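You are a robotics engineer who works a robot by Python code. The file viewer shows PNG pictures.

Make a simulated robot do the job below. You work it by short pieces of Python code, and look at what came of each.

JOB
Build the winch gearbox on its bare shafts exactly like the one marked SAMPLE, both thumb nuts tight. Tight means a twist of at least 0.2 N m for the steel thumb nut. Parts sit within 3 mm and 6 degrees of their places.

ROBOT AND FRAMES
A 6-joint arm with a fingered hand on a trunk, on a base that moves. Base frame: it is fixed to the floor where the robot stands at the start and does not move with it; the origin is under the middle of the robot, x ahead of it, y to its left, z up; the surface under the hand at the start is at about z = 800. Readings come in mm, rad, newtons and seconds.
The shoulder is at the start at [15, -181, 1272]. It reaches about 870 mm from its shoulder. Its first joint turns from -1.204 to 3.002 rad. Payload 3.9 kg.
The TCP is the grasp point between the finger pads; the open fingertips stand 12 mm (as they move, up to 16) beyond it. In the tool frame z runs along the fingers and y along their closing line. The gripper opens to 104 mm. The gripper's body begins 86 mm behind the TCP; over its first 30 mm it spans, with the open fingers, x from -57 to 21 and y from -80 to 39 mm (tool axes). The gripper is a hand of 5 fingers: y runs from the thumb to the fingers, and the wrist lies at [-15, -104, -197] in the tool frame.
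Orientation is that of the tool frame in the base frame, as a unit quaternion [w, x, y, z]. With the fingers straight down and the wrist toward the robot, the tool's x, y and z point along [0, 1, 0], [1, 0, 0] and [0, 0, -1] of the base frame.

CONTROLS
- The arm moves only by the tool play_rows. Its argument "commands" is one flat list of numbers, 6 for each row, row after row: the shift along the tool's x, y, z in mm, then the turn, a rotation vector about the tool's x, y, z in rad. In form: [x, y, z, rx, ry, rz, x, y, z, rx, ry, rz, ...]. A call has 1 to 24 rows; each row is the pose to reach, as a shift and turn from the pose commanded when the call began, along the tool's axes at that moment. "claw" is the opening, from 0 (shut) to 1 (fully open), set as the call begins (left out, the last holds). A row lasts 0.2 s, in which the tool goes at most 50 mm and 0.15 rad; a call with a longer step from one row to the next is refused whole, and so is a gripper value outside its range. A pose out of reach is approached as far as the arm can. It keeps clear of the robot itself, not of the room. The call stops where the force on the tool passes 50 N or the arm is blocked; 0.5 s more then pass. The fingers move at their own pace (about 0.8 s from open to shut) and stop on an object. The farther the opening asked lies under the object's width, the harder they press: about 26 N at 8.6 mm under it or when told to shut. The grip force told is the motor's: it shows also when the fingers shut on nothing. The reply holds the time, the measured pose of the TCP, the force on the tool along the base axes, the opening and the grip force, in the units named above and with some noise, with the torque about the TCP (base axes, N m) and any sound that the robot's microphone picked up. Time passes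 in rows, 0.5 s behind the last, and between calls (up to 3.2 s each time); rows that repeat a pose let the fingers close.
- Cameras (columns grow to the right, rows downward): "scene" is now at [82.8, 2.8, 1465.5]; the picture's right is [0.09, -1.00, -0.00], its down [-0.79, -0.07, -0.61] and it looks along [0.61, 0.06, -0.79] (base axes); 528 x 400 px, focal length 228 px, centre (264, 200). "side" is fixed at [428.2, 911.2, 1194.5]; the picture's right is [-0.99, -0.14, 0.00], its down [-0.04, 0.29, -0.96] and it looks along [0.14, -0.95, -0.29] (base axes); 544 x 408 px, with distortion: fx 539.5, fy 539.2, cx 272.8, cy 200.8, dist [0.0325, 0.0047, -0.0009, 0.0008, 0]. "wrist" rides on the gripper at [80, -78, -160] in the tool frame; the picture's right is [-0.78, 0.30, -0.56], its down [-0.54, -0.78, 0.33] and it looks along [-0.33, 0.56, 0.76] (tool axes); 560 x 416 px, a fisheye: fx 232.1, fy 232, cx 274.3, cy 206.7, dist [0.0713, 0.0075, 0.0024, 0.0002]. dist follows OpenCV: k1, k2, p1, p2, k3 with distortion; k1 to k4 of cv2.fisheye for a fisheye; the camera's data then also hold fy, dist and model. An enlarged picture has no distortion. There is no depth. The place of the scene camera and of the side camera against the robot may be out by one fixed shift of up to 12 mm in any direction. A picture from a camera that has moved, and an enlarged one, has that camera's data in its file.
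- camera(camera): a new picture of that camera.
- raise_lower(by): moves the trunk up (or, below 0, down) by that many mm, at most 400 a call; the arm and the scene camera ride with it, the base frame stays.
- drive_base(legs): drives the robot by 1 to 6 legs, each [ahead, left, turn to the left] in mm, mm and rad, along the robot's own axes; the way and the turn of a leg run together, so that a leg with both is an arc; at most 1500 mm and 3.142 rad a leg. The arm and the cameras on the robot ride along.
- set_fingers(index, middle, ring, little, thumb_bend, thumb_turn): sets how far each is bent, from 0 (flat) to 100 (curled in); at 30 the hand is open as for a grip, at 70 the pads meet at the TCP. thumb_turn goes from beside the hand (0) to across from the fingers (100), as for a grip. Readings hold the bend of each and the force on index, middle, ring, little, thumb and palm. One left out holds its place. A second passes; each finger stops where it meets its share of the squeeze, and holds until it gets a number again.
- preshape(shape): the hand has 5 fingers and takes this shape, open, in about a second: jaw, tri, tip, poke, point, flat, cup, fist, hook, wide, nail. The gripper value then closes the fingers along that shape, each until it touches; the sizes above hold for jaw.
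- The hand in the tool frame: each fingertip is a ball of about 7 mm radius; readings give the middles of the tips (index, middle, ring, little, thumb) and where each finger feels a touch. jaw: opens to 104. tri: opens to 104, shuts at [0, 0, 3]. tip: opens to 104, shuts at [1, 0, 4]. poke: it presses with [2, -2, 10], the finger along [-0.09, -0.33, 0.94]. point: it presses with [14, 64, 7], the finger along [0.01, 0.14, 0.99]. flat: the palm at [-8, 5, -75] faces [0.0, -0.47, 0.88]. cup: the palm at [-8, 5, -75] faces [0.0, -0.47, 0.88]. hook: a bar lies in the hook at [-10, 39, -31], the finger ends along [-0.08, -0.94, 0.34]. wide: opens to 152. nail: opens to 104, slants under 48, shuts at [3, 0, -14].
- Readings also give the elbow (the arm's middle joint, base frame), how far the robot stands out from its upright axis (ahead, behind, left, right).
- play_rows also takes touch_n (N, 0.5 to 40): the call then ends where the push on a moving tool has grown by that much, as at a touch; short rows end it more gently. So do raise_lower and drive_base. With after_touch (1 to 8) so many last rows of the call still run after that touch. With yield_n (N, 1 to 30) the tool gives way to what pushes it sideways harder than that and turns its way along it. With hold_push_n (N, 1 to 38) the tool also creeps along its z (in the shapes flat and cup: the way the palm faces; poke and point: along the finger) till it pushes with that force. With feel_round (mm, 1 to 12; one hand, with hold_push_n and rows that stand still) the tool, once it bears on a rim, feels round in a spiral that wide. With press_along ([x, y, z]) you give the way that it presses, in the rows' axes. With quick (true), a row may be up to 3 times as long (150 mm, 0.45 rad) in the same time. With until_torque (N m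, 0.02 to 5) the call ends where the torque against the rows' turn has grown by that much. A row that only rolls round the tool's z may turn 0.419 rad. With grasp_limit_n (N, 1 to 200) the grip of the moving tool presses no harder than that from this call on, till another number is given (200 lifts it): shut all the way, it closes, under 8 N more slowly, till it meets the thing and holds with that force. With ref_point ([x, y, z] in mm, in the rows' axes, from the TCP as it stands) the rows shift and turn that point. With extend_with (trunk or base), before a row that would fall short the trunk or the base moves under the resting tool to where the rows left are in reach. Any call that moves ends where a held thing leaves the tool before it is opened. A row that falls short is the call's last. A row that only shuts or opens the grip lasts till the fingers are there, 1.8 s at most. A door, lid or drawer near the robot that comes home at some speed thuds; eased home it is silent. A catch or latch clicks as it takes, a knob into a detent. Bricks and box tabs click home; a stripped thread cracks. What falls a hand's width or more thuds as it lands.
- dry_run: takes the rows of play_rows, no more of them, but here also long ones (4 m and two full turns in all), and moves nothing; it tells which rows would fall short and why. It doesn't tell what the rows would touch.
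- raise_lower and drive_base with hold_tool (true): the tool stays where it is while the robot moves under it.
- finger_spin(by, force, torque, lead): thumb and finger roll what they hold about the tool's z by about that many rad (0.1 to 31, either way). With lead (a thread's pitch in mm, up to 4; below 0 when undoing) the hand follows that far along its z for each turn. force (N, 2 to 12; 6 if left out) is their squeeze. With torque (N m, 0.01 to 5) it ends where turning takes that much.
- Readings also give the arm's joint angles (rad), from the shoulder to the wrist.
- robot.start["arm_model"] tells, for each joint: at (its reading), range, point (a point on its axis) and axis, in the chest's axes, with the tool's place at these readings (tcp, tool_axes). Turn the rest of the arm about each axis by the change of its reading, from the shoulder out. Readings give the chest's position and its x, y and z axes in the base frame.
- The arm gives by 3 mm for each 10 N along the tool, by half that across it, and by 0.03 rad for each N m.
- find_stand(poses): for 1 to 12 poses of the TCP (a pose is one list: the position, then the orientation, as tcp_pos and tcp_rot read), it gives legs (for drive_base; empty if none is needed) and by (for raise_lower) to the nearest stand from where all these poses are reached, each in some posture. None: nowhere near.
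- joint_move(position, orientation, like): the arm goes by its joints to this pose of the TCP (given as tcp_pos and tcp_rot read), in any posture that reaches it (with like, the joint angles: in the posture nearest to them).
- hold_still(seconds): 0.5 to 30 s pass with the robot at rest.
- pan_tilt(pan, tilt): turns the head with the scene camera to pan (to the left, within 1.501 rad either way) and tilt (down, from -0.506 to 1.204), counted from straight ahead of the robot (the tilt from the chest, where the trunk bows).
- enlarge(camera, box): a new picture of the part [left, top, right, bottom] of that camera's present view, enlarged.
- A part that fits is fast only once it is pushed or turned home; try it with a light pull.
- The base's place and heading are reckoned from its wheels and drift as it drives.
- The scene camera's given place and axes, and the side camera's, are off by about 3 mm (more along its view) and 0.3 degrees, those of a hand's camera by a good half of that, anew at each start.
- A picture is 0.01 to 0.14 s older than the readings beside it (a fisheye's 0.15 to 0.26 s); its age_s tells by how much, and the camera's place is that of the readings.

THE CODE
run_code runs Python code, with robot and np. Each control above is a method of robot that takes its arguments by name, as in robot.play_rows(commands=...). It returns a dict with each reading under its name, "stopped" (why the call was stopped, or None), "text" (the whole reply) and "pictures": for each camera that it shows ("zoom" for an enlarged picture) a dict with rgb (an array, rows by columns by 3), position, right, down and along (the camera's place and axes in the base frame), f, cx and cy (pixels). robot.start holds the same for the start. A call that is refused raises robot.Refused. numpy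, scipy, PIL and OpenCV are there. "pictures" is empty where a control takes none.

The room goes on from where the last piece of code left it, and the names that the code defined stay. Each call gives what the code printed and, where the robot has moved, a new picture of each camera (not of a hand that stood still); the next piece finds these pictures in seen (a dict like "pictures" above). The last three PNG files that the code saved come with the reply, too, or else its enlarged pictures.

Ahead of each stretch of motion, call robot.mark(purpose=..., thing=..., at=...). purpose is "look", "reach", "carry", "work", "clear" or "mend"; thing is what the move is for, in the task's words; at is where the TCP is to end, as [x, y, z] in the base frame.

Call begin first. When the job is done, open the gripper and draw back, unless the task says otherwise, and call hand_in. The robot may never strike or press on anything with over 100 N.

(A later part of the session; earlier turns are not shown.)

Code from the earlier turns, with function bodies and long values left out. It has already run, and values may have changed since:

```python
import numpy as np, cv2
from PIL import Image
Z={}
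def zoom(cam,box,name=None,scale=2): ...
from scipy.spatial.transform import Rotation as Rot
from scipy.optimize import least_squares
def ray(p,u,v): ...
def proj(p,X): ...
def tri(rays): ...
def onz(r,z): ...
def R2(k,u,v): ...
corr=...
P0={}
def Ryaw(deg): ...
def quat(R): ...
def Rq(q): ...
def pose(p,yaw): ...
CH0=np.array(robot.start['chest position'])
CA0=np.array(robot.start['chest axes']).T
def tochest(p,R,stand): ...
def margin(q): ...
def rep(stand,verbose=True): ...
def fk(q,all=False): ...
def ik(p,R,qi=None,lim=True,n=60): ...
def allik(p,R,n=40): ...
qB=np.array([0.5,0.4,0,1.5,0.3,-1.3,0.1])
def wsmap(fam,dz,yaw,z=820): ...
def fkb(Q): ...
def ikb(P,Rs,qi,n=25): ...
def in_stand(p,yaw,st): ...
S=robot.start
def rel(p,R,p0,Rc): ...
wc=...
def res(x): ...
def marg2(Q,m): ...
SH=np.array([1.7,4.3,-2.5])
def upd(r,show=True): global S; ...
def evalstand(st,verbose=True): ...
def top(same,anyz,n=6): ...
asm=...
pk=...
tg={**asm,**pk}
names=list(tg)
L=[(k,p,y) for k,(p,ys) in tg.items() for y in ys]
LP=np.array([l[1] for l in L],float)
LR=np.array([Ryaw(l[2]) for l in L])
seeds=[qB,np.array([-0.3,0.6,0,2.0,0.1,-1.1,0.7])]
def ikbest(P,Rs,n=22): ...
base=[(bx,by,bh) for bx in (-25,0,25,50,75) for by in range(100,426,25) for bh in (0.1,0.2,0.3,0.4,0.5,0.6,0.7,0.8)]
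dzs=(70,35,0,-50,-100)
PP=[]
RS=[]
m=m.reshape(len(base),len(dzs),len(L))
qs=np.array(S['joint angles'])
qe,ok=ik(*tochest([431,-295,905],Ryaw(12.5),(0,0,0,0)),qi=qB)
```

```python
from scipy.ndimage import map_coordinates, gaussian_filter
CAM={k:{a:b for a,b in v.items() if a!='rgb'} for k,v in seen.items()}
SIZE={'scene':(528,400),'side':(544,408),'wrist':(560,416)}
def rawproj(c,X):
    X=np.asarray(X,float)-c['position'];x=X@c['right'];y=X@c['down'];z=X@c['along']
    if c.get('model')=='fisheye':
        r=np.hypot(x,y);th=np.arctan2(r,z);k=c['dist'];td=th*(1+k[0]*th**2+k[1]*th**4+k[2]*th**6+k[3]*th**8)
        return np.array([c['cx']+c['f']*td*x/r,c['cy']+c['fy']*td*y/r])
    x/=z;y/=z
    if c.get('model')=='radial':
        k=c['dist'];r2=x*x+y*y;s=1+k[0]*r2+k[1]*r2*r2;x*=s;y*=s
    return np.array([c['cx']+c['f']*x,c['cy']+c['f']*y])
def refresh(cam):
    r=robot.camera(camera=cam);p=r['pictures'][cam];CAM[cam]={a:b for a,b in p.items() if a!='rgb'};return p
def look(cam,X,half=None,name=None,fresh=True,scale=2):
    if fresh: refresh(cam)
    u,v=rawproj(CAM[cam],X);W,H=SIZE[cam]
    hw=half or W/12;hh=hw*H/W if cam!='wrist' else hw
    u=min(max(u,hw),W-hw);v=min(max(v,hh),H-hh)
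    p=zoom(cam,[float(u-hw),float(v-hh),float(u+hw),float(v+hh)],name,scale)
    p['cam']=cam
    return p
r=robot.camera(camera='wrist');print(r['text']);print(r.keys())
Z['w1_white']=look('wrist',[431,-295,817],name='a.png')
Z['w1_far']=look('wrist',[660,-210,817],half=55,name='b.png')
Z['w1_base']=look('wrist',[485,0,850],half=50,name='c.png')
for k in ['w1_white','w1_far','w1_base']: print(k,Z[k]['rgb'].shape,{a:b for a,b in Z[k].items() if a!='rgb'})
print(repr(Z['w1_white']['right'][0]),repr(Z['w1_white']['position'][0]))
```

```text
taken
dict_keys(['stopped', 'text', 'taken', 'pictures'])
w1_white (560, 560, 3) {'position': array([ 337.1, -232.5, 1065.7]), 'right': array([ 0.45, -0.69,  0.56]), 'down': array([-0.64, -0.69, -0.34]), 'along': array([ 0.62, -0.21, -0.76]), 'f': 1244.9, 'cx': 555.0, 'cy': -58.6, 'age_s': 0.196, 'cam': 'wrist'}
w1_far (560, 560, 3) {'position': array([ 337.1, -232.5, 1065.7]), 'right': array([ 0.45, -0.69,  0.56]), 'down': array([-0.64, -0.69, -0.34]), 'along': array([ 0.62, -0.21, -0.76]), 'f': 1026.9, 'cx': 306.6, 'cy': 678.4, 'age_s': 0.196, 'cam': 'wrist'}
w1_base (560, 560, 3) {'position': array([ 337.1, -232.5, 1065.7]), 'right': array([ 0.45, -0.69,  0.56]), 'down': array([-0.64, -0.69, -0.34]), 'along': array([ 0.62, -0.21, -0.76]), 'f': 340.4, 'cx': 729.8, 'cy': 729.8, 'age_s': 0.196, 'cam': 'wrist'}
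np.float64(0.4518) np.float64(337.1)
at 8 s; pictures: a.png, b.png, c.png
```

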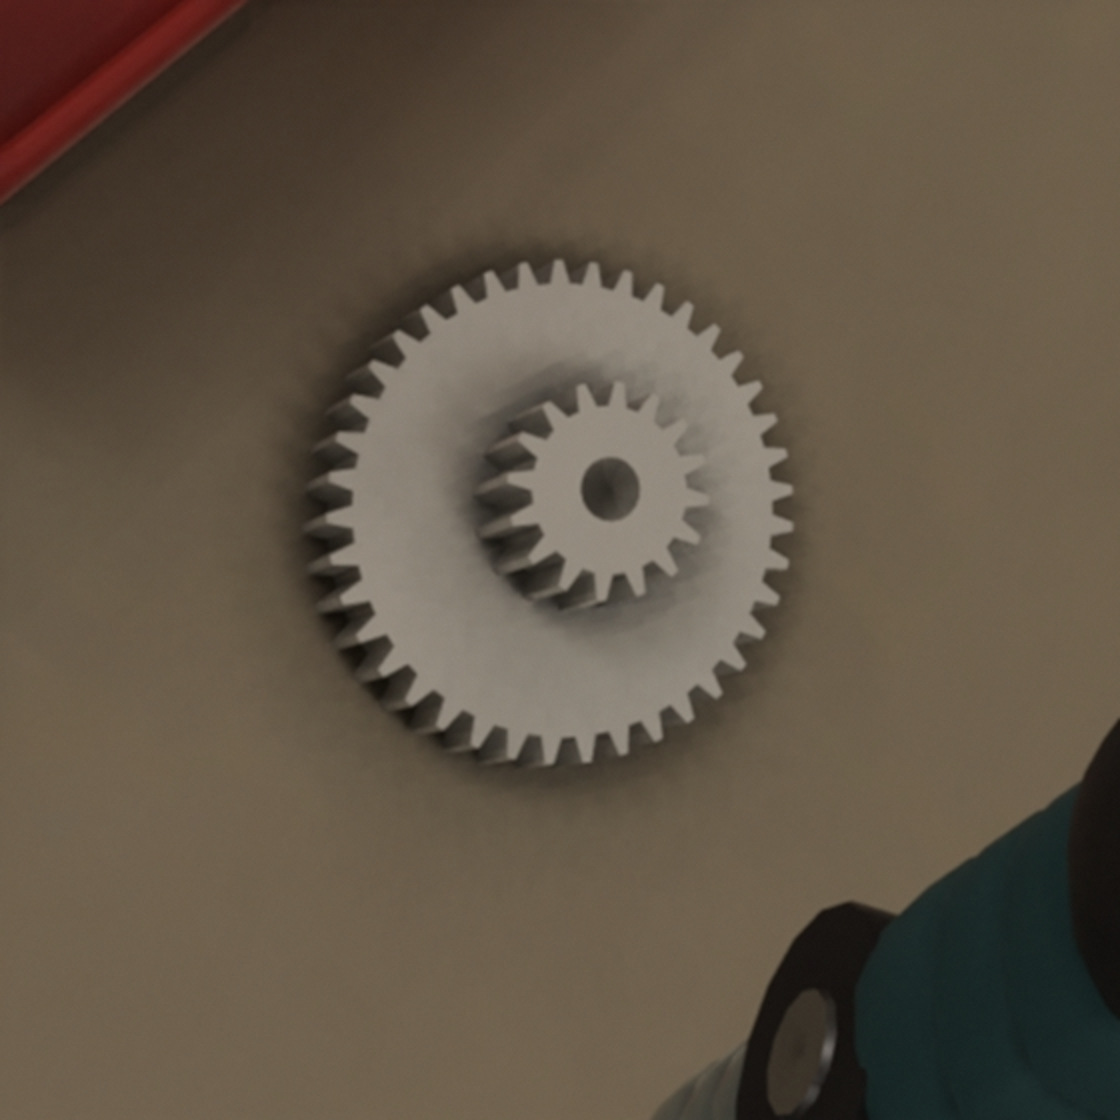

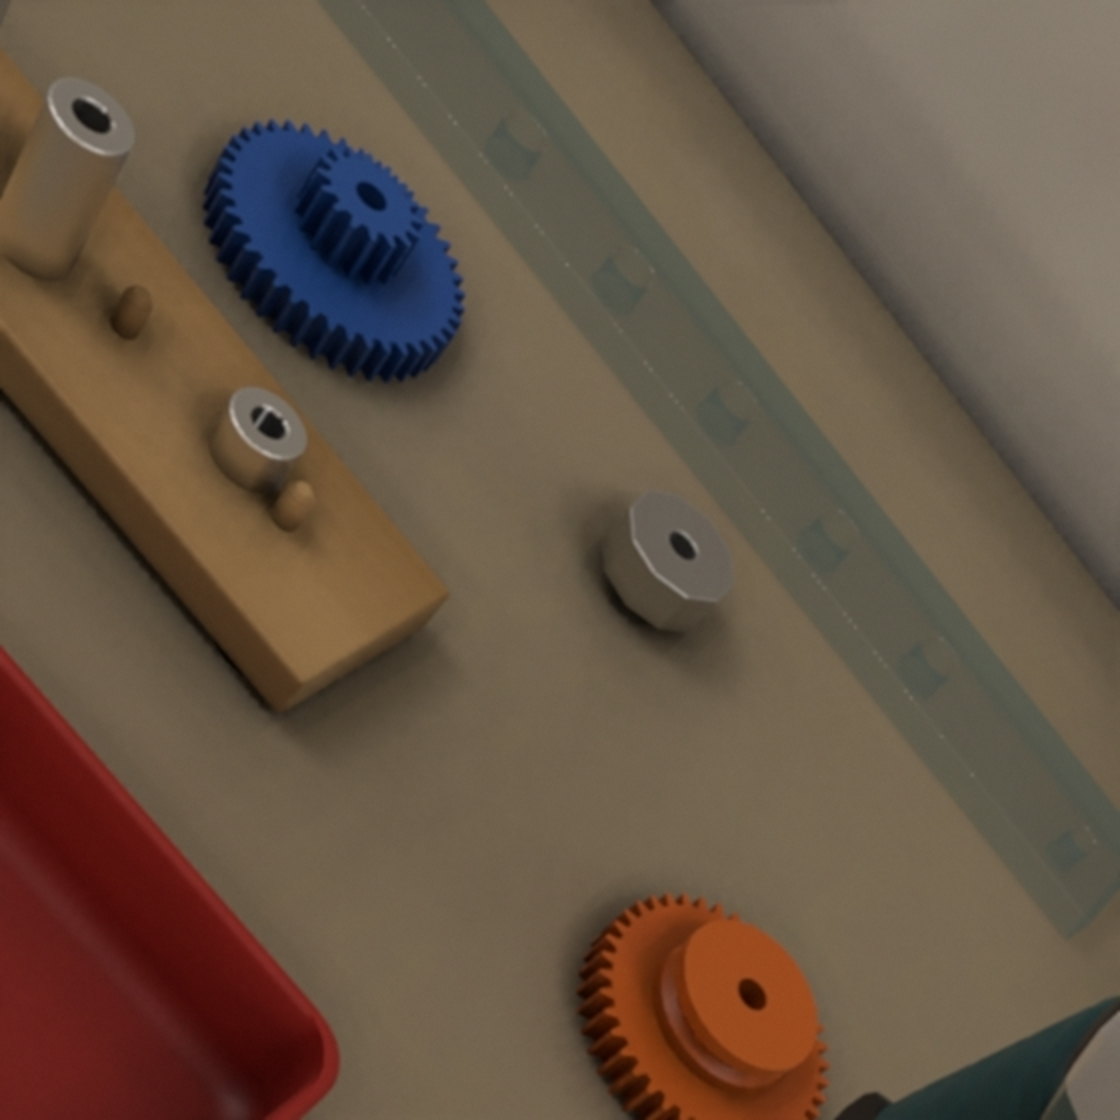

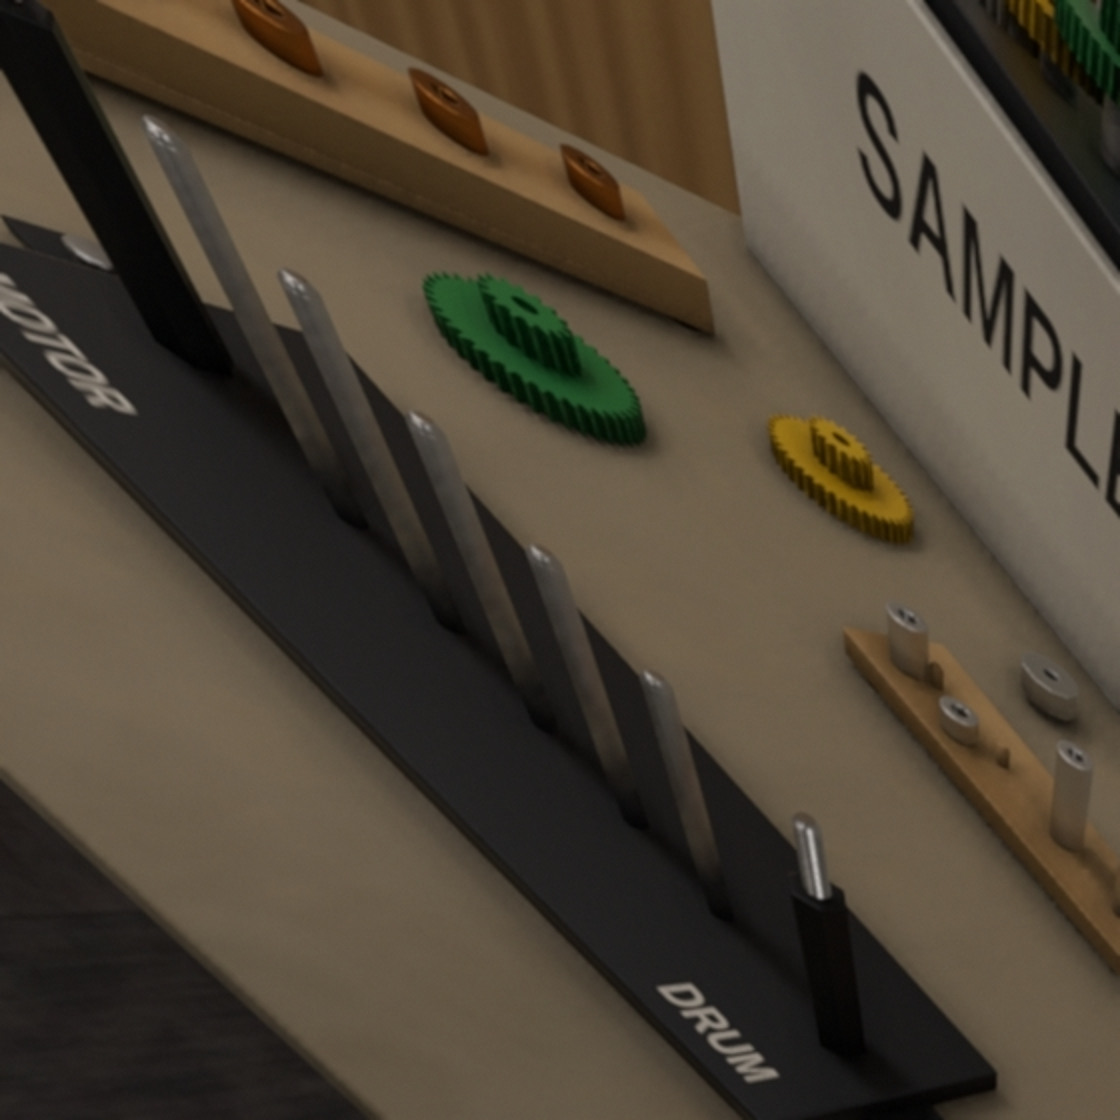

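```python
OBS=[] # (point, picture key, u, v) in 2x pixels
for k,c in corr.items():
    for a in c: OBS.append((k,)+a)
for k,a in wc.items():
    if k not in ('s1','s2','s3','s4','s5'): OBS.append((k,)+a)
OBS+=[('white','s_white',747,557),('nutL','s_sp',110,150),('nutL','s_left',1040,218),
('white','w1_white',610.5,488.5),('orange','w1_far',752,994),('nutR','w1_far',682,545),('blue','w1_far',371,195),('sp7','w1_far',268,423),('sp6','w1_far',91,116),
('green','w1_base',524,305),('yellow','w1_base',841,440),('nutL','w1_base',1050,674),('sp0','w1_base',905,615),('sp1','w1_base',957,711),('sp2','w1_base',1072,753),('baseFR','w1_base',994,1074)]
OBS=[o for o in OBS if o[0] not in ('baseNL','bsNR','plNL','plNR')]
def camtype(k): return {'s':'scene','d':'side','w':'wrist'}[k[0]]
def corrected(p,x):
    # x: shift (3) and turn (3) in the camera's own axes
    A=np.stack([p['right'],p['down'],p['along']],1)
    U,_,Vt=np.linalg.svd(A);A=U@Vt
    A2=A@Rot.from_rotvec(x[3:]).as_matrix()
    q=dict(p);q['position']=p['position']+A@x[:3];q['right'],q['down'],q['along']=A2.T
    return q
pn=sorted(set(o[0] for o in OBS))
levels=[['white','yellow','green','blue','orange'],['s1','s2','s3','s4','s5'],['b0','b1','b2','b3','b4'],['nutL','nutR'],['postM','postD'],['sp0','sp4'],['sp1','sp7'],['sp2','sp3'],['sp5','sp6'],['S_b1','S_b2','S_b3','S_b4','S_b5']]
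def unpack(x):
    return dict(scene=x[0:6],side=x[6:12],wrist=x[12:18]),x[18:21],{n:x[21+3*i:24+3*i] for i,n in enumerate(pn)}
def bres(x):
    C,sh,P=unpack(x);out=[];cc={}
    for n,k,u,v in OBS:
        if k not in cc:
            cc[k]=corrected(Z[k],C[camtype(k)])
            if k[0]!='w': cc[k]['position']=cc[k]['position']+sh
        out+=list((proj(cc[k],P[n])-[u/2,v/2])/0.4)
    for c,s in (('scene',1),('side',1),('wrist',0.55)):
        out+=list(C[c][:3]/(np.array([2,2,4])*s))+list(C[c][3:]/(np.radians(0.25)*s))
    out+=list(sh/7)
    for g in levels:
        z=np.array([P[n][2] for n in g]);out+=list((z-z.mean())/0.1)
    return np.array(out)
x0=np.r_[np.zeros(18),SH,np.concatenate([P0[n]+SH for n in pn])]
sol=least_squares(bres,x0,loss='soft_l1',x_scale='jac')
C,sh,P=unpack(sol.x)
for c in C: print(c,C[c][:3],np.degrees(C[c][3:]))
print('shift',sh,'rms',np.sqrt(np.mean(sol.fun[:2*len(OBS)]**2))*0.4)
for n in pn: print(n,P[n])
for i,o in enumerate(OBS):
    if np.abs(sol.fun[2*i:2*i+2]).max()>2.5: print(o,sol.fun[2*i:2*i+2]*0.4)
```

```text
scene [-1.37 -1.61  6.25] [ 0.11 -0.22 -0.13]
side [ 1.74 -0.18 13.49] [ 0.08 -0.    0.34]
wrist [-0.22 -4.42  1.27] [-0.01 -0.06  0.08]
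shift [3.22 1.38 0.08] rms 0.31154802670182563
S_b1 [ 821.51  264.87 1016.84]
S_b2 [ 818.31  230.46 1016.79]
S_b3 [ 814.9   196.39 1016.7 ]
S_b4 [ 811.57  161.91 1016.76]
S_b5 [ 808.42  127.55 1016.78]
S_nutD [ 803.73   76.73 1022.71]
S_nutM [ 826.4   316.09 1022.84]
b0 [691.57 323.31 834.38]
b1 [652.55 329.61 834.36]
b2 [613.54 335.86 834.36]
b3 [574.54 342.25 834.38]
b4 [535.49 348.39 834.36]
baseFR [518.03 -57.18 817.24]
baseNR [440.9  -50.22 817.35]
blue [ 691.38 -130.    826.48]
bsFL [718.24 338.98 825.9 ]
bsNL [514.12 370.88 825.89]
green [613.83 251.05 826.33]
nutL [715.54 116.49 822.62]
nutR [ 696.94 -213.14  822.61]
orange [ 617.12 -277.81  826.34]
postD [481.72 -31.62 891.47]
postM [504.05 207.58 891.52]
s1 [499.35 156.65 883.58]
s2 [496.09 122.43 883.58]
s3 [493.12  88.25 883.57]
s4 [489.78  53.88 883.54]
s5 [486.46  19.61 883.53]
screwL [507.69 242.43 814.76]
sp0 [640.92 117.4  838.22]
sp1 [635.    85.03 829.33]
sp2 [638.64  30.91 856.07]
sp3 [634.79  -8.46 856.09]
sp4 [624.78 -37.23 838.23]
sp5 [630.29 -78.35 847.13]
sp6 [ 620.97 -108.62  847.1 ]
sp7 [ 622.86 -154.2   829.34]
stripFL [669.44 131.49 819.88]
stripNL [626.95 134.8  819.89]
stripNR [ 596.31 -188.    819.81]
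white [ 434.02 -288.79  826.37]
yellow [708.82 227.98 826.34]
('sp0', 'w0_c', 810, 901) [-0.16 -1.7 ]
('baseFR', 'w0_a', 818, 1041) [ 0.8  -1.28]
('sp7', 'w1_far', 268, 423) [-1.16  0.08]
at 8 s; pictures: none, as the robot has not moved
```

```python
def ba(OBS,groups,prior,scale=True,lev=levels):
    pn=sorted(set(o[0] for o in OBS));gn=list(prior)
    ng=len(gn)
    def unpack(x): return {g:x[6*i:6*i+6] for i,g in enumerate(gn)},{n:x[6*ng+3*i:6*ng+3*i+3] for i,n in enumerate(pn)}
    def f(x):
        C,P=unpack(x);out=[];cc={}
        for n,k,u,v in OBS:
            if k not in cc: cc[k]=corrected(Z[k],C[groups(k)])
            out+=list((proj(cc[k],P[n])-[u/2,v/2])/0.4)
        for g in gn: out+=list(C[g][:3]/prior[g][0])+list(C[g][3:]/np.radians(prior[g][1]))
        for g in lev:
            z=np.array([P[n][2] for n in g]);out+=list((z-z.mean())/0.1)
        if scale: out.append((np.linalg.norm(P['s1']-P['s5'])-4*34.8)/0.05)
        return np.array(out)
    x0=np.r_[np.zeros(6*ng),np.concatenate([P0[n] for n in pn])]
    sol=least_squares(f,x0,loss='soft_l1',x_scale='jac')
    return unpack(sol.x)+(sol,)
grp=lambda k: k[:2] if k[0]=='w' else camtype(k)
C,P,sol=ba(OBS,grp,{'scene':(3,0.3),'side':(3,0.3),'w0':(30,3),'w1':(30,3)})
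for c in C:
    k=[o[1] for o in OBS if grp(o[1])==c][0]
    print(c,C[c][:3],np.degrees(C[c][3:]),'world shift',corrected(Z[k],C[c])['position']-Z[k]['position'])
print('rms',np.sqrt(np.mean(sol.fun[:2*len(OBS)]**2))*0.4)
for n in ['white','blue','yellow','s1','s5','postM','postD','sp0','sp1','sp2','sp5','b0','b4']: print(n,P[n])
for i,o in enumerate(OBS):
    if np.abs(sol.fun[2*i:2*i+2]).max()>2: print(o,sol.fun[2*i:2*i+2]*0.4)
```

```text
scene [-2.17 -1.51 -1.03] [ 0.04 -0.17 -0.1 ] world shift [0.37 2.21 1.75]
side [0.54 1.17 2.96] [0.08 0.04 0.32] world shift [-0.18 -2.55 -1.98]
w0 [ 1.94  0.85 -2.96] [-0.1  -0.03  0.1 ] world shift [-1.73 -0.97  3.05]
w1 [ 1.36  1.38 -1.73] [-0.18 -0.18  0.06] world shift [-1.34 -1.54  1.6 ]
rms 0.30543696674054865
white [ 429.68 -294.27  823.47]
blue [ 690.16 -133.53  823.55]
yellow [708.05 228.77 823.42]
s1 [496.02 156.81 881.53]
s5 [482.9   18.23 881.49]
postM [500.81 208.42 889.58]
postD [478.08 -33.69 889.53]
sp0 [639.24 116.99 835.51]
sp1 [633.23  84.24 826.52]
sp2 [636.91  29.45 853.58]
sp5 [628.4  -81.17 844.52]
b0 [690.61 325.37 831.64]
b4 [532.69 350.87 831.65]
('sp7', 'd_sp', 810, 42) [-0.86 -0.45]
('yellow', 's_left', 698, 204) [ 1.02 -0.31]
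('sp4', 'w0_b', 87, 78) [-0.1   0.87]
('sp0', 'w0_c', 810, 901) [-0.19 -1.63]
('S_nutM', 'w0_c', 631, 71) [-0.57  0.89]
('baseFR', 'w0_a', 818, 1041) [ 0.79 -1.32]
('sp7', 'w1_far', 268, 423) [-0.95  0.09]
('sp2', 'w1_base', 1072, 753) [0.89 0.16]
('baseFR', 'w1_base', 994, 1074) [ 1.01 -0.19]
at 8 s; pictures: none, as the robot has not moved
```

```python
CAL={'scene':C['scene'].copy(),'side':C['side'].copy()}
PW={k:v.copy() for k,v in P.items()}
def tipsB(S=None):
    S=S or globals()['S']
    return np.array(S['tcp_pos'])+np.array(S['fingertips'])@Rq(S['tcp_rot']).T
def circ(c,r,n=72,normal=None):
    a=np.linspace(0,2*np.pi,n,endpoint=False)
    if normal is None: e1,e2=np.array([1.,0,0]),np.array([0,1.,0])
    else:
        nn=np.array(normal,float);nn/=np.linalg.norm(nn);e1=np.cross(nn,[0.3,0.5,0.81]);e1/=np.linalg.norm(e1);e2=np.cross(nn,e1)
    return np.array(c)+r*(np.outer(np.cos(a),e1)+np.outer(np.sin(a),e2))
def draw(p,curves,name,scale=2,crop=None,gain=1.0):
    im=cv2.resize(np.clip(p['rgb']*gain,0,255).astype(np.uint8),None,fx=scale,fy=scale,interpolation=cv2.INTER_CUBIC)
    for cv_ in curves:
        pts,col=cv_ if isinstance(cv_,tuple) else (cv_,(0,255,0))
        uv=proj(p,np.atleast_2d(pts))*scale-0.5
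        for u,v in uv:
            if abs(u)<5000 and abs(v)<5000: cv2.circle(im,(int(round(u*16)),int(round(v*16))),12,col,-1,cv2.LINE_AA,4)
    if crop: im=im[crop[1]:crop[3],crop[0]:crop[2]]
    if name: Image.fromarray(im).save(name)
    return im
T=tipsB();print(T)
Z['d1_tips']=look('side',(T[0]+T[4])/2)
Z['w1_tips']=look('wrist',S['tcp_pos'],half=80)
Z['s1_tips']=look('scene',(T[0]+T[4])/2)
for k,n in (('d1_tips','a.png'),('w1_tips','b.png'),('s1_tips','c.png')):
    p=Z[k] if k[0]=='w' else corrected(Z[k],CAL[camtype(k)])
    draw(p,[circ(t,7,36,normal=t-p['position']) for t in (T[0],T[4])],n,gain=1.3)
```

```text
[[ 487.41 -281.87  903.06]
 [ 428.35 -304.87  951.67]
 [ 429.37 -320.93  959.35]
 [ 430.62 -333.36  966.93]
 [ 372.78 -307.67  901.74]]
at 8 s; pictures: a.png, b.png, c.png
```

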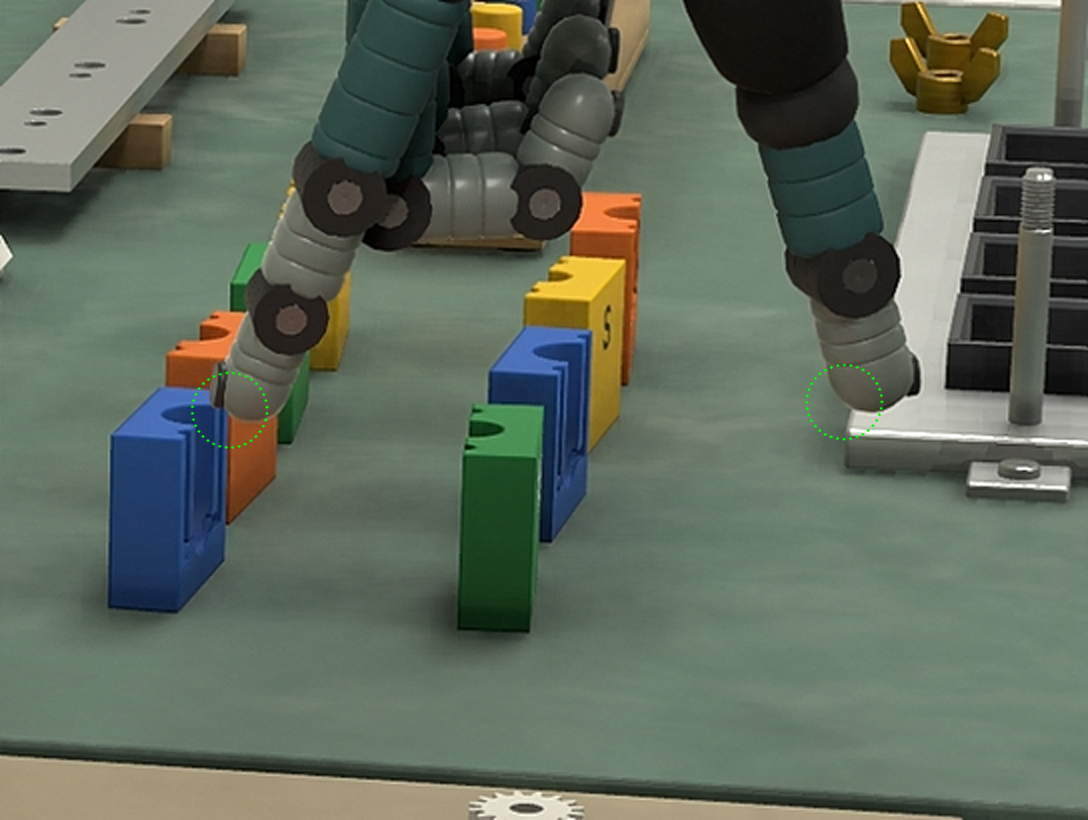

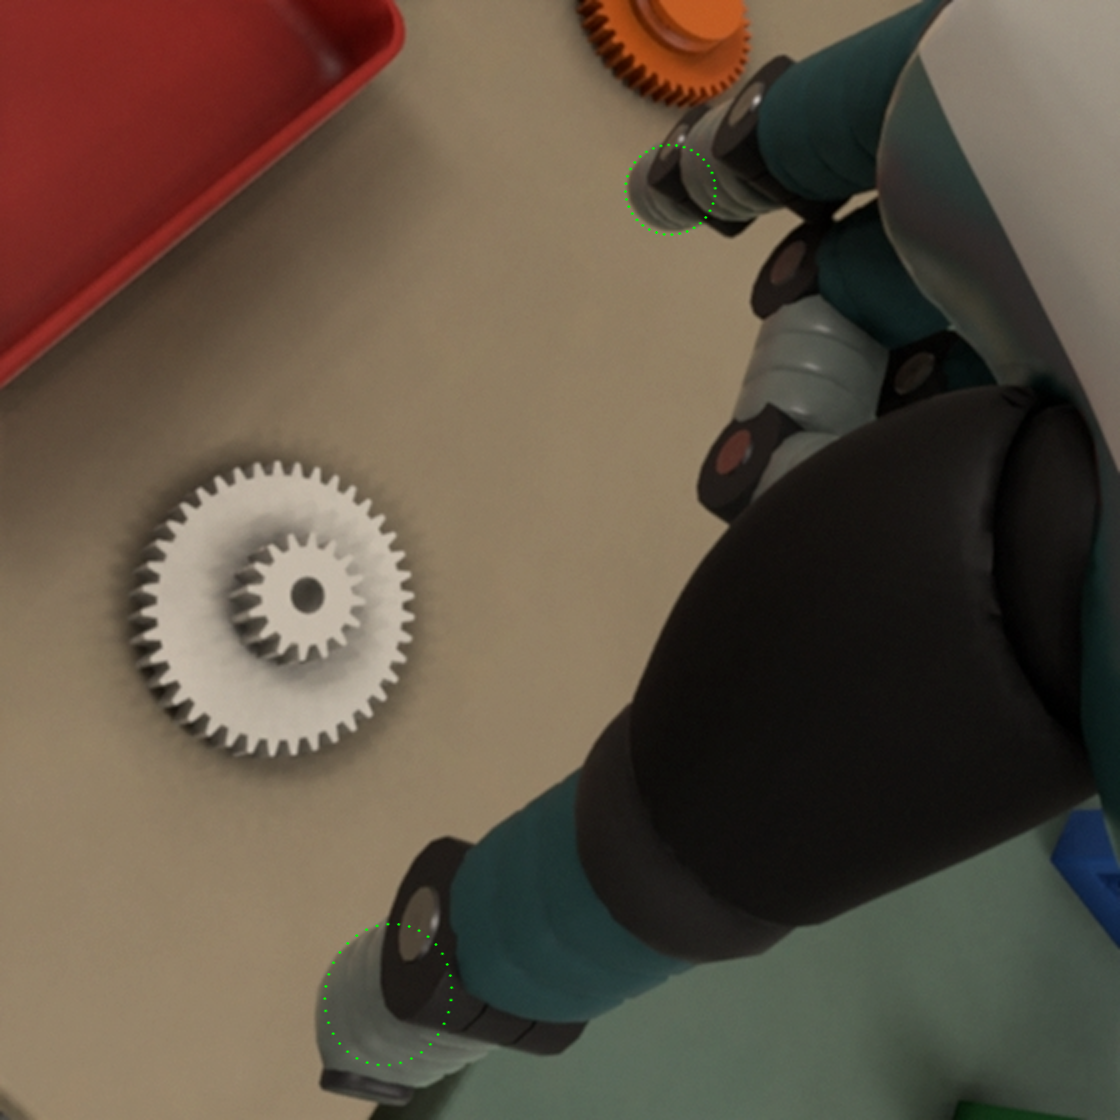

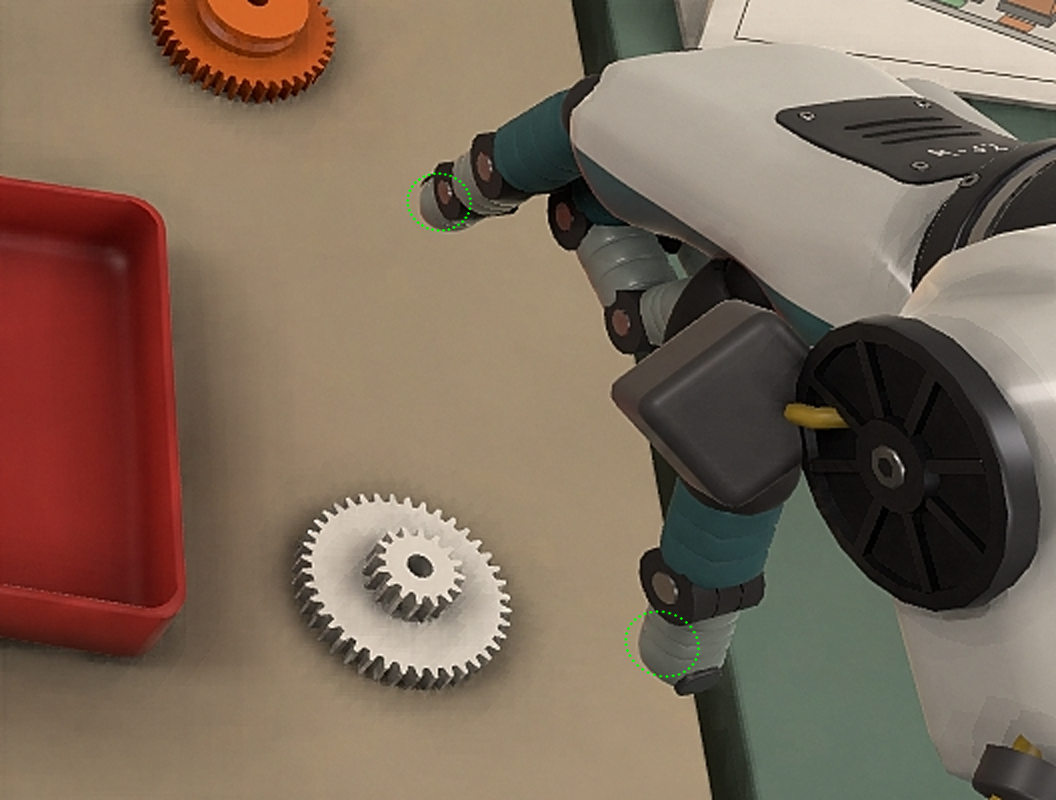

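```python
FIX=[(T[0],'d1_tips',256,389),(T[4],'d1_tips',869,373),(T[0],'s1_tips',448,203),(T[4],'s1_tips',675,645),(T[0],'w1_tips',670,191),(T[4],'w1_tips',390,1001)]
def ba2(OBS,FIX):
    pn=sorted(set(o[0] for o in OBS));gn=['scene','side','wrist'];ng=3
    def unpack(x): return {g:x[6*i:6*i+6] for i,g in enumerate(gn)},x[18:21],{n:x[21+3*i:24+3*i] for i,n in enumerate(pn)}
    def f(x):
        C,sh,P=unpack(x);out=[];cc={}
        def cam(k):
            if k not in cc: cc[k]=corrected(Z[k],C[camtype(k)])
            return cc[k]
        for n,k,u,v in OBS: out+=list((proj(cam(k),P[n])-[u/2,v/2])/0.4)
        for X,k,u,v in FIX:
            c=cam(k);out+=list((proj(c,X)-[u/2,v/2])/(0.6*c['f']/np.linalg.norm(X-c['position'])))
        for g,k,s in (('scene','s_base',1),('side','d_base',1),('wrist',None,0.55)):
            t=C[g][:3].copy()
            if k: t=t-np.array([Z[k][a]@sh for a in ('right','down','along')])
            out+=list(t/(np.array([2.5,2.5,5])*s))+list(C[g][3:]/(np.radians(0.3)*s))
        out+=list(sh/7)
        for g in levels:
            z=np.array([P[n][2] for n in g]);out+=list((z-z.mean())/0.1)
        out.append((np.linalg.norm(P['s1']-P['s5'])-4*34.8)/0.05)
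        return np.array(out)
    x0=np.r_[np.zeros(21),np.concatenate([PW[n] for n in pn])]
    sol=least_squares(f,x0,loss='soft_l1',x_scale='jac')
    return unpack(sol.x)+(sol,)
CAL,sh,PW,sol=ba2(OBS,FIX)
for c in CAL: print(c,CAL[c][:3],np.degrees(CAL[c][3:]))
print(sh,'rms',np.sqrt(np.mean(sol.fun[:2*len(OBS)]**2))*0.4,sol.fun[2*len(OBS):2*len(OBS)+12]*0.6)
for n in PW: print(n,PW[n])
```

```text
scene [ 1.54  2.25 10.18] [ 0.24 -0.26 -0.29]
side [ 4.    4.73 16.26] [ 0.12 -0.22  0.43]
wrist [-0.99  1.77  5.46] [0.2  0.03 0.01]
[-0.7  -2.47 -5.33] rms 0.3629607237740622 [-1.75  0.31 -0.05  1.59  0.68  0.24  0.84  2.38  1.18 -1.39 -0.07  1.04]
S_b1 [ 819.24  262.35 1012.26]
S_b2 [ 816.15  227.89 1012.22]
S_b3 [ 812.84  193.77 1012.13]
S_b4 [ 809.61  159.24 1012.19]
S_b5 [ 806.56  124.83 1012.22]
S_nutD [ 802.     73.96 1018.16]
S_nutM [ 823.96  313.64 1018.27]
b0 [689.51 320.26 829.01]
b1 [650.37 326.52 828.97]
b2 [611.28 332.67 828.94]
b3 [572.2  338.96 828.93]
b4 [533.08 344.88 828.87]
baseFR [516.93 -61.1  811.72]
baseNR [439.67 -54.35 811.61]
blue [ 690.75 -133.56  821.37]
bsFL [716.14 336.1  820.74]
bsNL [511.62 367.48 820.25]
green [611.85 247.75 821.09]
nutL [714.06 113.32 817.63]
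nutR [ 696.62 -216.87  817.62]
orange [ 616.8  -281.85  821.15]
postD [480.29 -35.53 885.95]
postM [501.88 204.06 886.  ]
s1 [497.37 153.55 878.03]
s2 [494.21 118.77 878.03]
s3 [491.34  84.54 878.02]
s4 [488.12  50.12 877.99]
s5 [484.93  14.92 877.96]
screwL [505.63 238.85 809.1 ]
sp0 [639.38 114.07 833.  ]
sp1 [633.57  81.65 824.09]
sp2 [637.3   27.55 850.9 ]
sp3 [633.58 -11.94 850.9 ]
sp4 [623.67 -40.71 833.02]
sp5 [629.3  -81.91 841.93]
sp6 [ 620.12 -112.33  841.9 ]
sp7 [ 622.11 -157.93  824.11]
stripFL [667.93 128.24 814.68]
stripNL [625.38 131.45 814.58]
stripNR [ 595.75 -192.    814.46]
white [ 433.14 -293.13  821.19]
yellow [707.03 225.04 821.2 ]
at 8 s; pictures: none, as the robot has not moved
```

```python
def rob(r): return np.sign(r)*np.sqrt(2*(np.sqrt(1+r*r)-1))
def ba3(OBS,FIX):
    pn=sorted(set(o[0] for o in OBS));gn=['scene','side','wrist','w0','w1'];ng=len(gn);o=6*ng
    def unpack(x): return {g:x[6*i:6*i+6] for i,g in enumerate(gn)},x[o:o+3],{n:x[o+3+3*i:o+6+3*i] for i,n in enumerate(pn)}
    def f(x):
        C,sh,P=unpack(x);out=[];cc={}
        def cam(k):
            if k not in cc: cc[k]=corrected(Z[k],C[camtype(k)]+(C[k[:2]] if k[0]=='w' else 0))
            return cc[k]
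        for n,k,u,v in OBS: out+=list(rob((proj(cam(k),P[n])-[u/2,v/2])/0.4))
        for X,k,u,v in FIX:
            c=cam(k) if k[0]!='w' else corrected(Z[k],C['wrist'])
            out+=list((proj(c,X)-[u/2,v/2])/(0.6*c['f']/np.linalg.norm(X-c['position'])))
        for g,k,s in (('scene','s_base',1),('side','d_base',1),('wrist',None,0.55)):
            t=C[g][:3].copy()
            if k: t=t-np.array([Z[k][a]@sh for a in ('right','down','along')])
            out+=list(t/(np.array([2.5,2.5,5])*s))+list(C[g][3:]/(np.radians(0.3)*s))
        for g in ('w0','w1'): out+=list(C[g][:3]/0.6)+list(C[g][3:]/np.radians(0.12))
        out+=list(sh/7)
        for g in levels:
            z=np.array([P[n][2] for n in g]);out+=list((z-z.mean())/0.1)
        for a,b,d in (('s1','s5',139.2),('postM','postD',243.2),('b0','b4',160)): out.append((np.linalg.norm(P[a]-P[b])-d)/0.1)
        return np.array(out)
    x0=np.r_[np.zeros(o+3),np.concatenate([P0[n]+SH for n in pn])]
    sol=least_squares(f,x0,x_scale='jac')
    return unpack(sol.x)+(sol,)
CAL,sh,PW,sol=ba3(OBS,FIX)
for c in CAL: print(c,CAL[c][:3],np.degrees(CAL[c][3:]))
print(sh,'rms',np.sqrt(np.mean(sol.fun[:2*len(OBS)]**2))*0.4,sol.fun[2*len(OBS):2*len(OBS)+12]*0.6,sol.fun[-3:])
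for n in PW: print(n,PW[n])
```

```text
scene [-2.93 -0.78  4.6 ] [ 0.08 -0.1  -0.12]
side [-2.22  5.86  4.54] [ 0.08 -0.02  0.36]
wrist [0.12 0.09 2.88] [-0.09 -0.06  0.07]
w0 [ 0.12 -0.13 -0.34] [0.03 0.06 0.03]
w1 [0.15 0.52 0.76] [-0.13 -0.08 -0.02]
[ 2.59  2.08 -4.39] rms 0.2531770001157329 [-0.91 -0.78 -0.48  0.69  0.25  0.05  0.1   1.02  0.28 -0.71 -0.46  0.3 ] [0.12 0.04 0.12]
S_b1 [ 825.78  266.38 1011.49]
S_b2 [ 822.53  231.57 1011.45]
S_b3 [ 819.07  197.1  1011.38]
S_b4 [ 815.7   162.19 1011.43]
S_b5 [ 812.51  127.41 1011.45]
S_nutD [ 807.75   76.   1017.47]
S_nutM [ 830.76  318.19 1017.56]
b0 [694.23 325.53 826.7 ]
b1 [654.77 331.88 826.68]
b2 [615.27 338.24 826.68]
b3 [575.76 344.76 826.7 ]
b4 [536.26 350.97 826.68]
baseFR [518.56 -59.5  809.42]
baseNR [440.45 -52.46 809.44]
blue [ 694.17 -133.6   818.58]
bsFL [721.33 341.28 818.04]
bsNL [514.58 373.78 818.14]
green [615.56 252.42 818.49]
nutL [718.68 116.1  814.6 ]
nutR [ 699.81 -217.91  814.59]
orange [ 618.97 -283.46  818.47]
postD [481.76 -33.51 884.56]
postM [504.36 208.64 884.61]
s1 [499.61 157.03 876.57]
s2 [496.31 122.47 876.58]
s3 [493.3   87.87 876.57]
s4 [489.94  53.07 876.54]
s5 [486.56  18.43 876.53]
screwL [508.08 243.79 806.87]
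sp0 [642.99 117.1  830.58]
sp1 [637.    84.34 821.59]
sp2 [640.7   29.55 848.67]
sp3 [636.8  -10.33 848.68]
sp4 [626.69 -39.51 830.59]
sp5 [632.28 -81.18 839.59]
sp6 [ 622.82 -111.76  839.58]
sp7 [ 624.72 -158.04  821.6 ]
stripFL [671.88 131.32 812.01]
stripNL [628.85 134.73 812.04]
stripNR [ 597.91 -192.39  811.82]
white [ 433.25 -294.51  818.5 ]
yellow [711.81 228.83 818.46]
at 8 s; pictures: none, as the robot has not moved
```

```python
from scipy.spatial.transform import Slerp
pc=np.array([431,-295,905.]);Rc=Ryaw(12.5)
def yaw_of(R): return np.degrees(np.arctan2(R[1,1],R[0,1]))
def smoothpath(pts,rad=25):
    # polyline with rounded corners, densely sampled
    pts=[np.array(p,float) for p in pts];out=[pts[0]]
    for i in range(1,len(pts)-1):
        a,b,c=pts[i-1],pts[i],pts[i+1]
        la,lc=np.linalg.norm(b-a),np.linalg.norm(c-b)
        if la<1e-6 or lc<1e-6: continue
        ra=min(rad,la*(0.5 if i>1 else 0.9));rc_=min(rad,lc*(0.5 if i<len(pts)-2 else 0.9))
        p0=b+(a-b)/la*ra;p2=b+(c-b)/lc*rc_
        for t in np.linspace(0,1,12): out.append((1-t)**2*p0+2*t*(1-t)*b+t*t*p2)
    out.append(pts[-1]);return np.array(out)
def plan(wps,R=None,step=38,rad=25,nmin=2,turn=(0.0,1.0),rstep=0.11):
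    R=Rc if R is None else (Ryaw(R) if np.isscalar(R) else R)
    D=smoothpath([pc]+list(wps),rad);s=np.r_[0,np.cumsum(np.linalg.norm(np.diff(D,axis=0),axis=1))]
    rv=Rot.from_matrix(Rc.T@R).as_rotvec();ang=np.linalg.norm(rv)
    n=max(nmin,int(np.ceil(s[-1]/step*1.3)))
    while True:
        t=np.arange(1,n+1)/n
        # ease in and out, with a steady middle
        w=np.minimum(1,np.minimum((np.arange(n)+0.7)/2.7,(n-np.arange(n)-0.5)/3.0));f=np.cumsum(w)/w.sum()
        Ps=np.stack([np.interp(f*s[-1],s,D[:,k]) for k in range(3)],1) if s[-1]>1e-6 else np.tile(pc,(n,1))
        g=np.clip((f-turn[0])/(turn[1]-turn[0]),0,1)
        if (np.linalg.norm(np.diff(np.vstack([pc,Ps]),axis=0),axis=1).max()<=step+4 and np.abs(np.diff(np.r_[0,g])).max()*ang<=rstep+0.02) or n>=24: break
        n+=1
    rows=[list(Rc.T@(p-pc))+list(rv*gg) for p,gg in zip(Ps,g)]
    return rows,Ps[-1],R
def flat(rows): return [float(x) for r in rows for x in r]
def brief(r):
    print('t',r['clock'],'stopped',r['stopped'],'| pos',r['tcp_pos'],'cmd',pc,'| F',r['force'],'T',r['wrist_torque'],'| w',r['width'],'gf',r['gripper_force'],'ff',r['finger forces'],'| tips',r['fingertips'][0],r['fingertips'][4],'| q',r['joint angles'])
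    known=('clock','tcp_pos','tcp_rot','force','wrist_torque','width','gripper_force','shape','bend','finger forces','fingertips','joint angles','elbow','trunk travel','robot x','stands out','chest','head pan')
    for l in r['text'].split('\n'):
        if not l.startswith(known): print('   >',l)
def play(rows,pe=None,Re=None,**kw):
    global pc,Rc
    r=robot.play_rows(commands=flat(rows),**kw);upd(r,False)
    last=np.array(rows[-1],float)
    pe=pc+Rc@last[:3];Re=Rc@Rot.from_rotvec(last[3:]).as_matrix()
    if r['stopped'] or kw.get('hold_push_n') or kw.get('yield_n'):
        pc=np.array(r['tcp_pos']);Rc=Re if np.linalg.norm(last[3:])<1e-6 and not kw.get('yield_n') else Rq(r['tcp_rot'])
    else: pc,Rc=pe,Re
    brief(r);return r
def go(wps,R=None,step=38,rad=25,nmin=2,turn=(0,1),dry=True,**kw):
    rows,pe,Re=plan(wps,R,step,rad,nmin,turn)
    if dry and (np.linalg.norm(pe-pc)>40):
        d=robot.dry_run(commands=flat(rows))
        if 'every row is in reach' not in d['text']: print('DRY:',d['text']);return None
    return play(rows,**kw)
def wcam(p): return corrected(p,CAL['wrist'])
w=onz(ray(wcam(Z['w1_white']),610.5/2,488.5/2),818.5);print(w)
r=go([[w[0],w[1],838]],claw=0.33)
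Z['w2']=look('wrist',[w[0],w[1],818],name='a.png')
```

```text
[ 434.06 -293.97  818.5 ]
t 9.5 stopped None | pos [433.3, -293.4, 838.1] cmd [ 434.06 -293.97  838.  ] | F [-0.6, -0.1, 0.4] T [-0.01, -0.01, -0.02] | w 44.7 gf 0.1 ff [0.0, 0.0, 0.0, 0.0, 0.1, 0.0] | tips [1.2, 27.9, 4.1] [0.1, -29.4, 3.2] | q [-0.028, 0.379, 0.0, 1.99, 0.435, -1.264, -0.056]
   > joints allow a turn about the tool's z of: [1.222, -1.571]
at 10 s; pictures: scene, wrist, side, a.png
```

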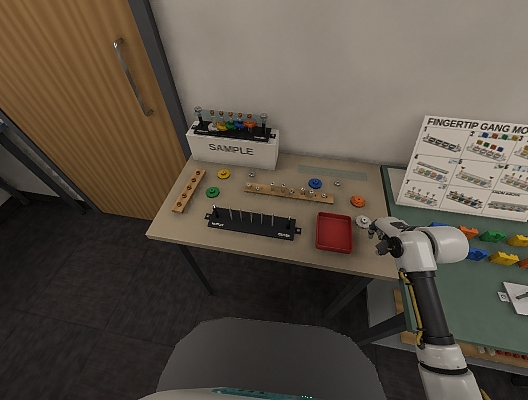

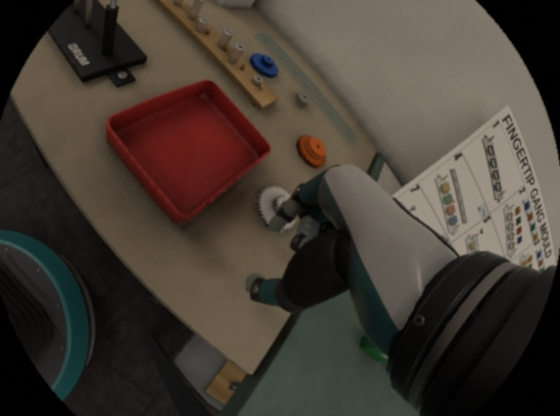

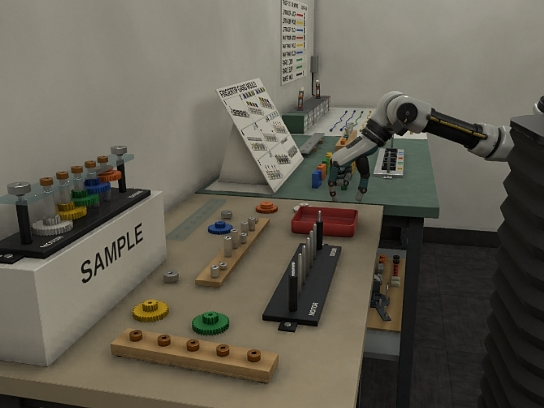

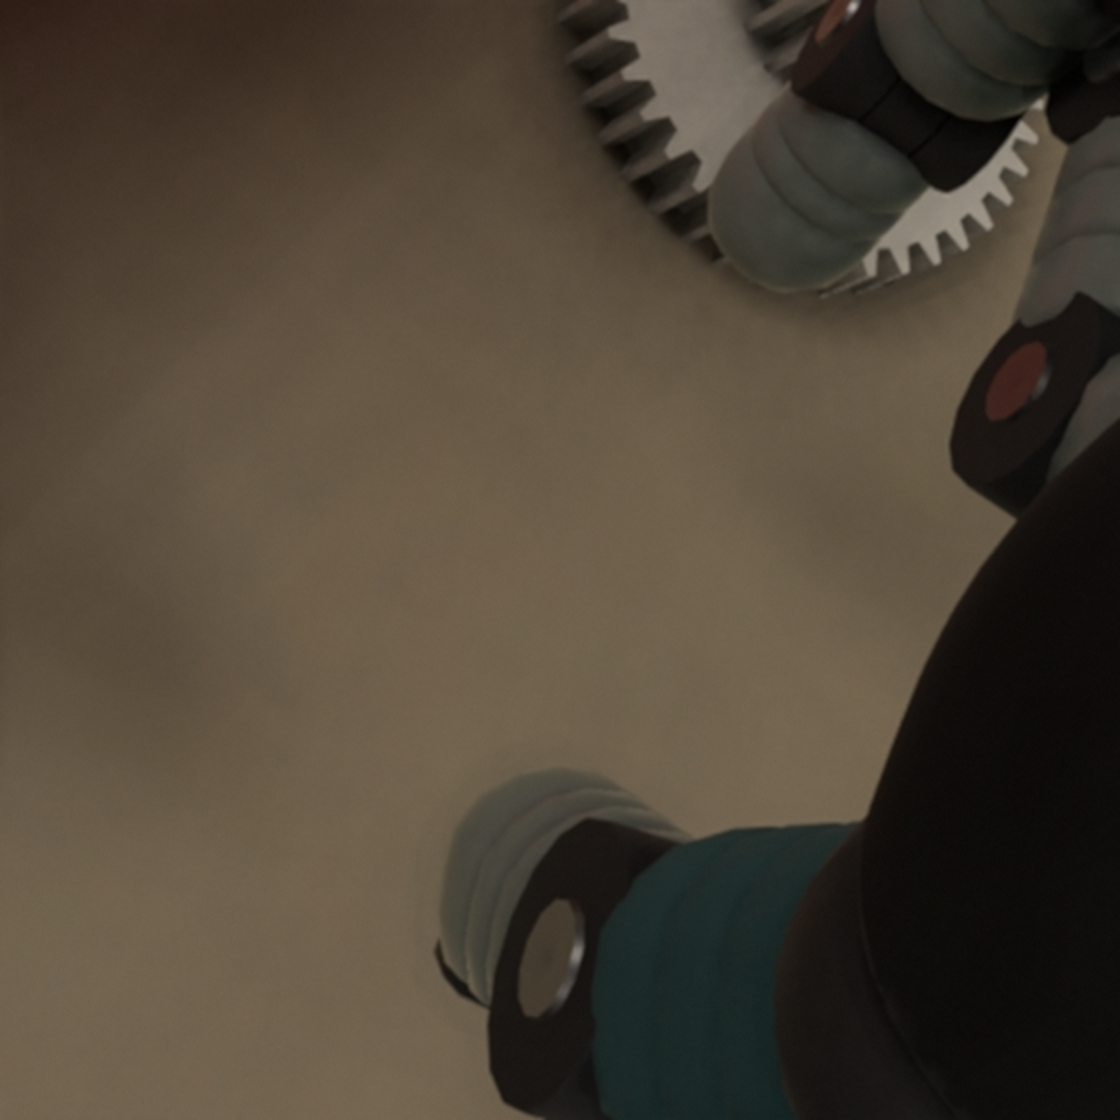

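```python
Z['x1']=look('scene',[500,-280,815],name='a.png')
Z['x2']=look('side',[500,-280,815],name='b.png')
Z['x3']=look('wrist',[500,-280,815],half=60,name='c.png')
```

```text
at 10 s; pictures: a.png, b.png, c.png
```

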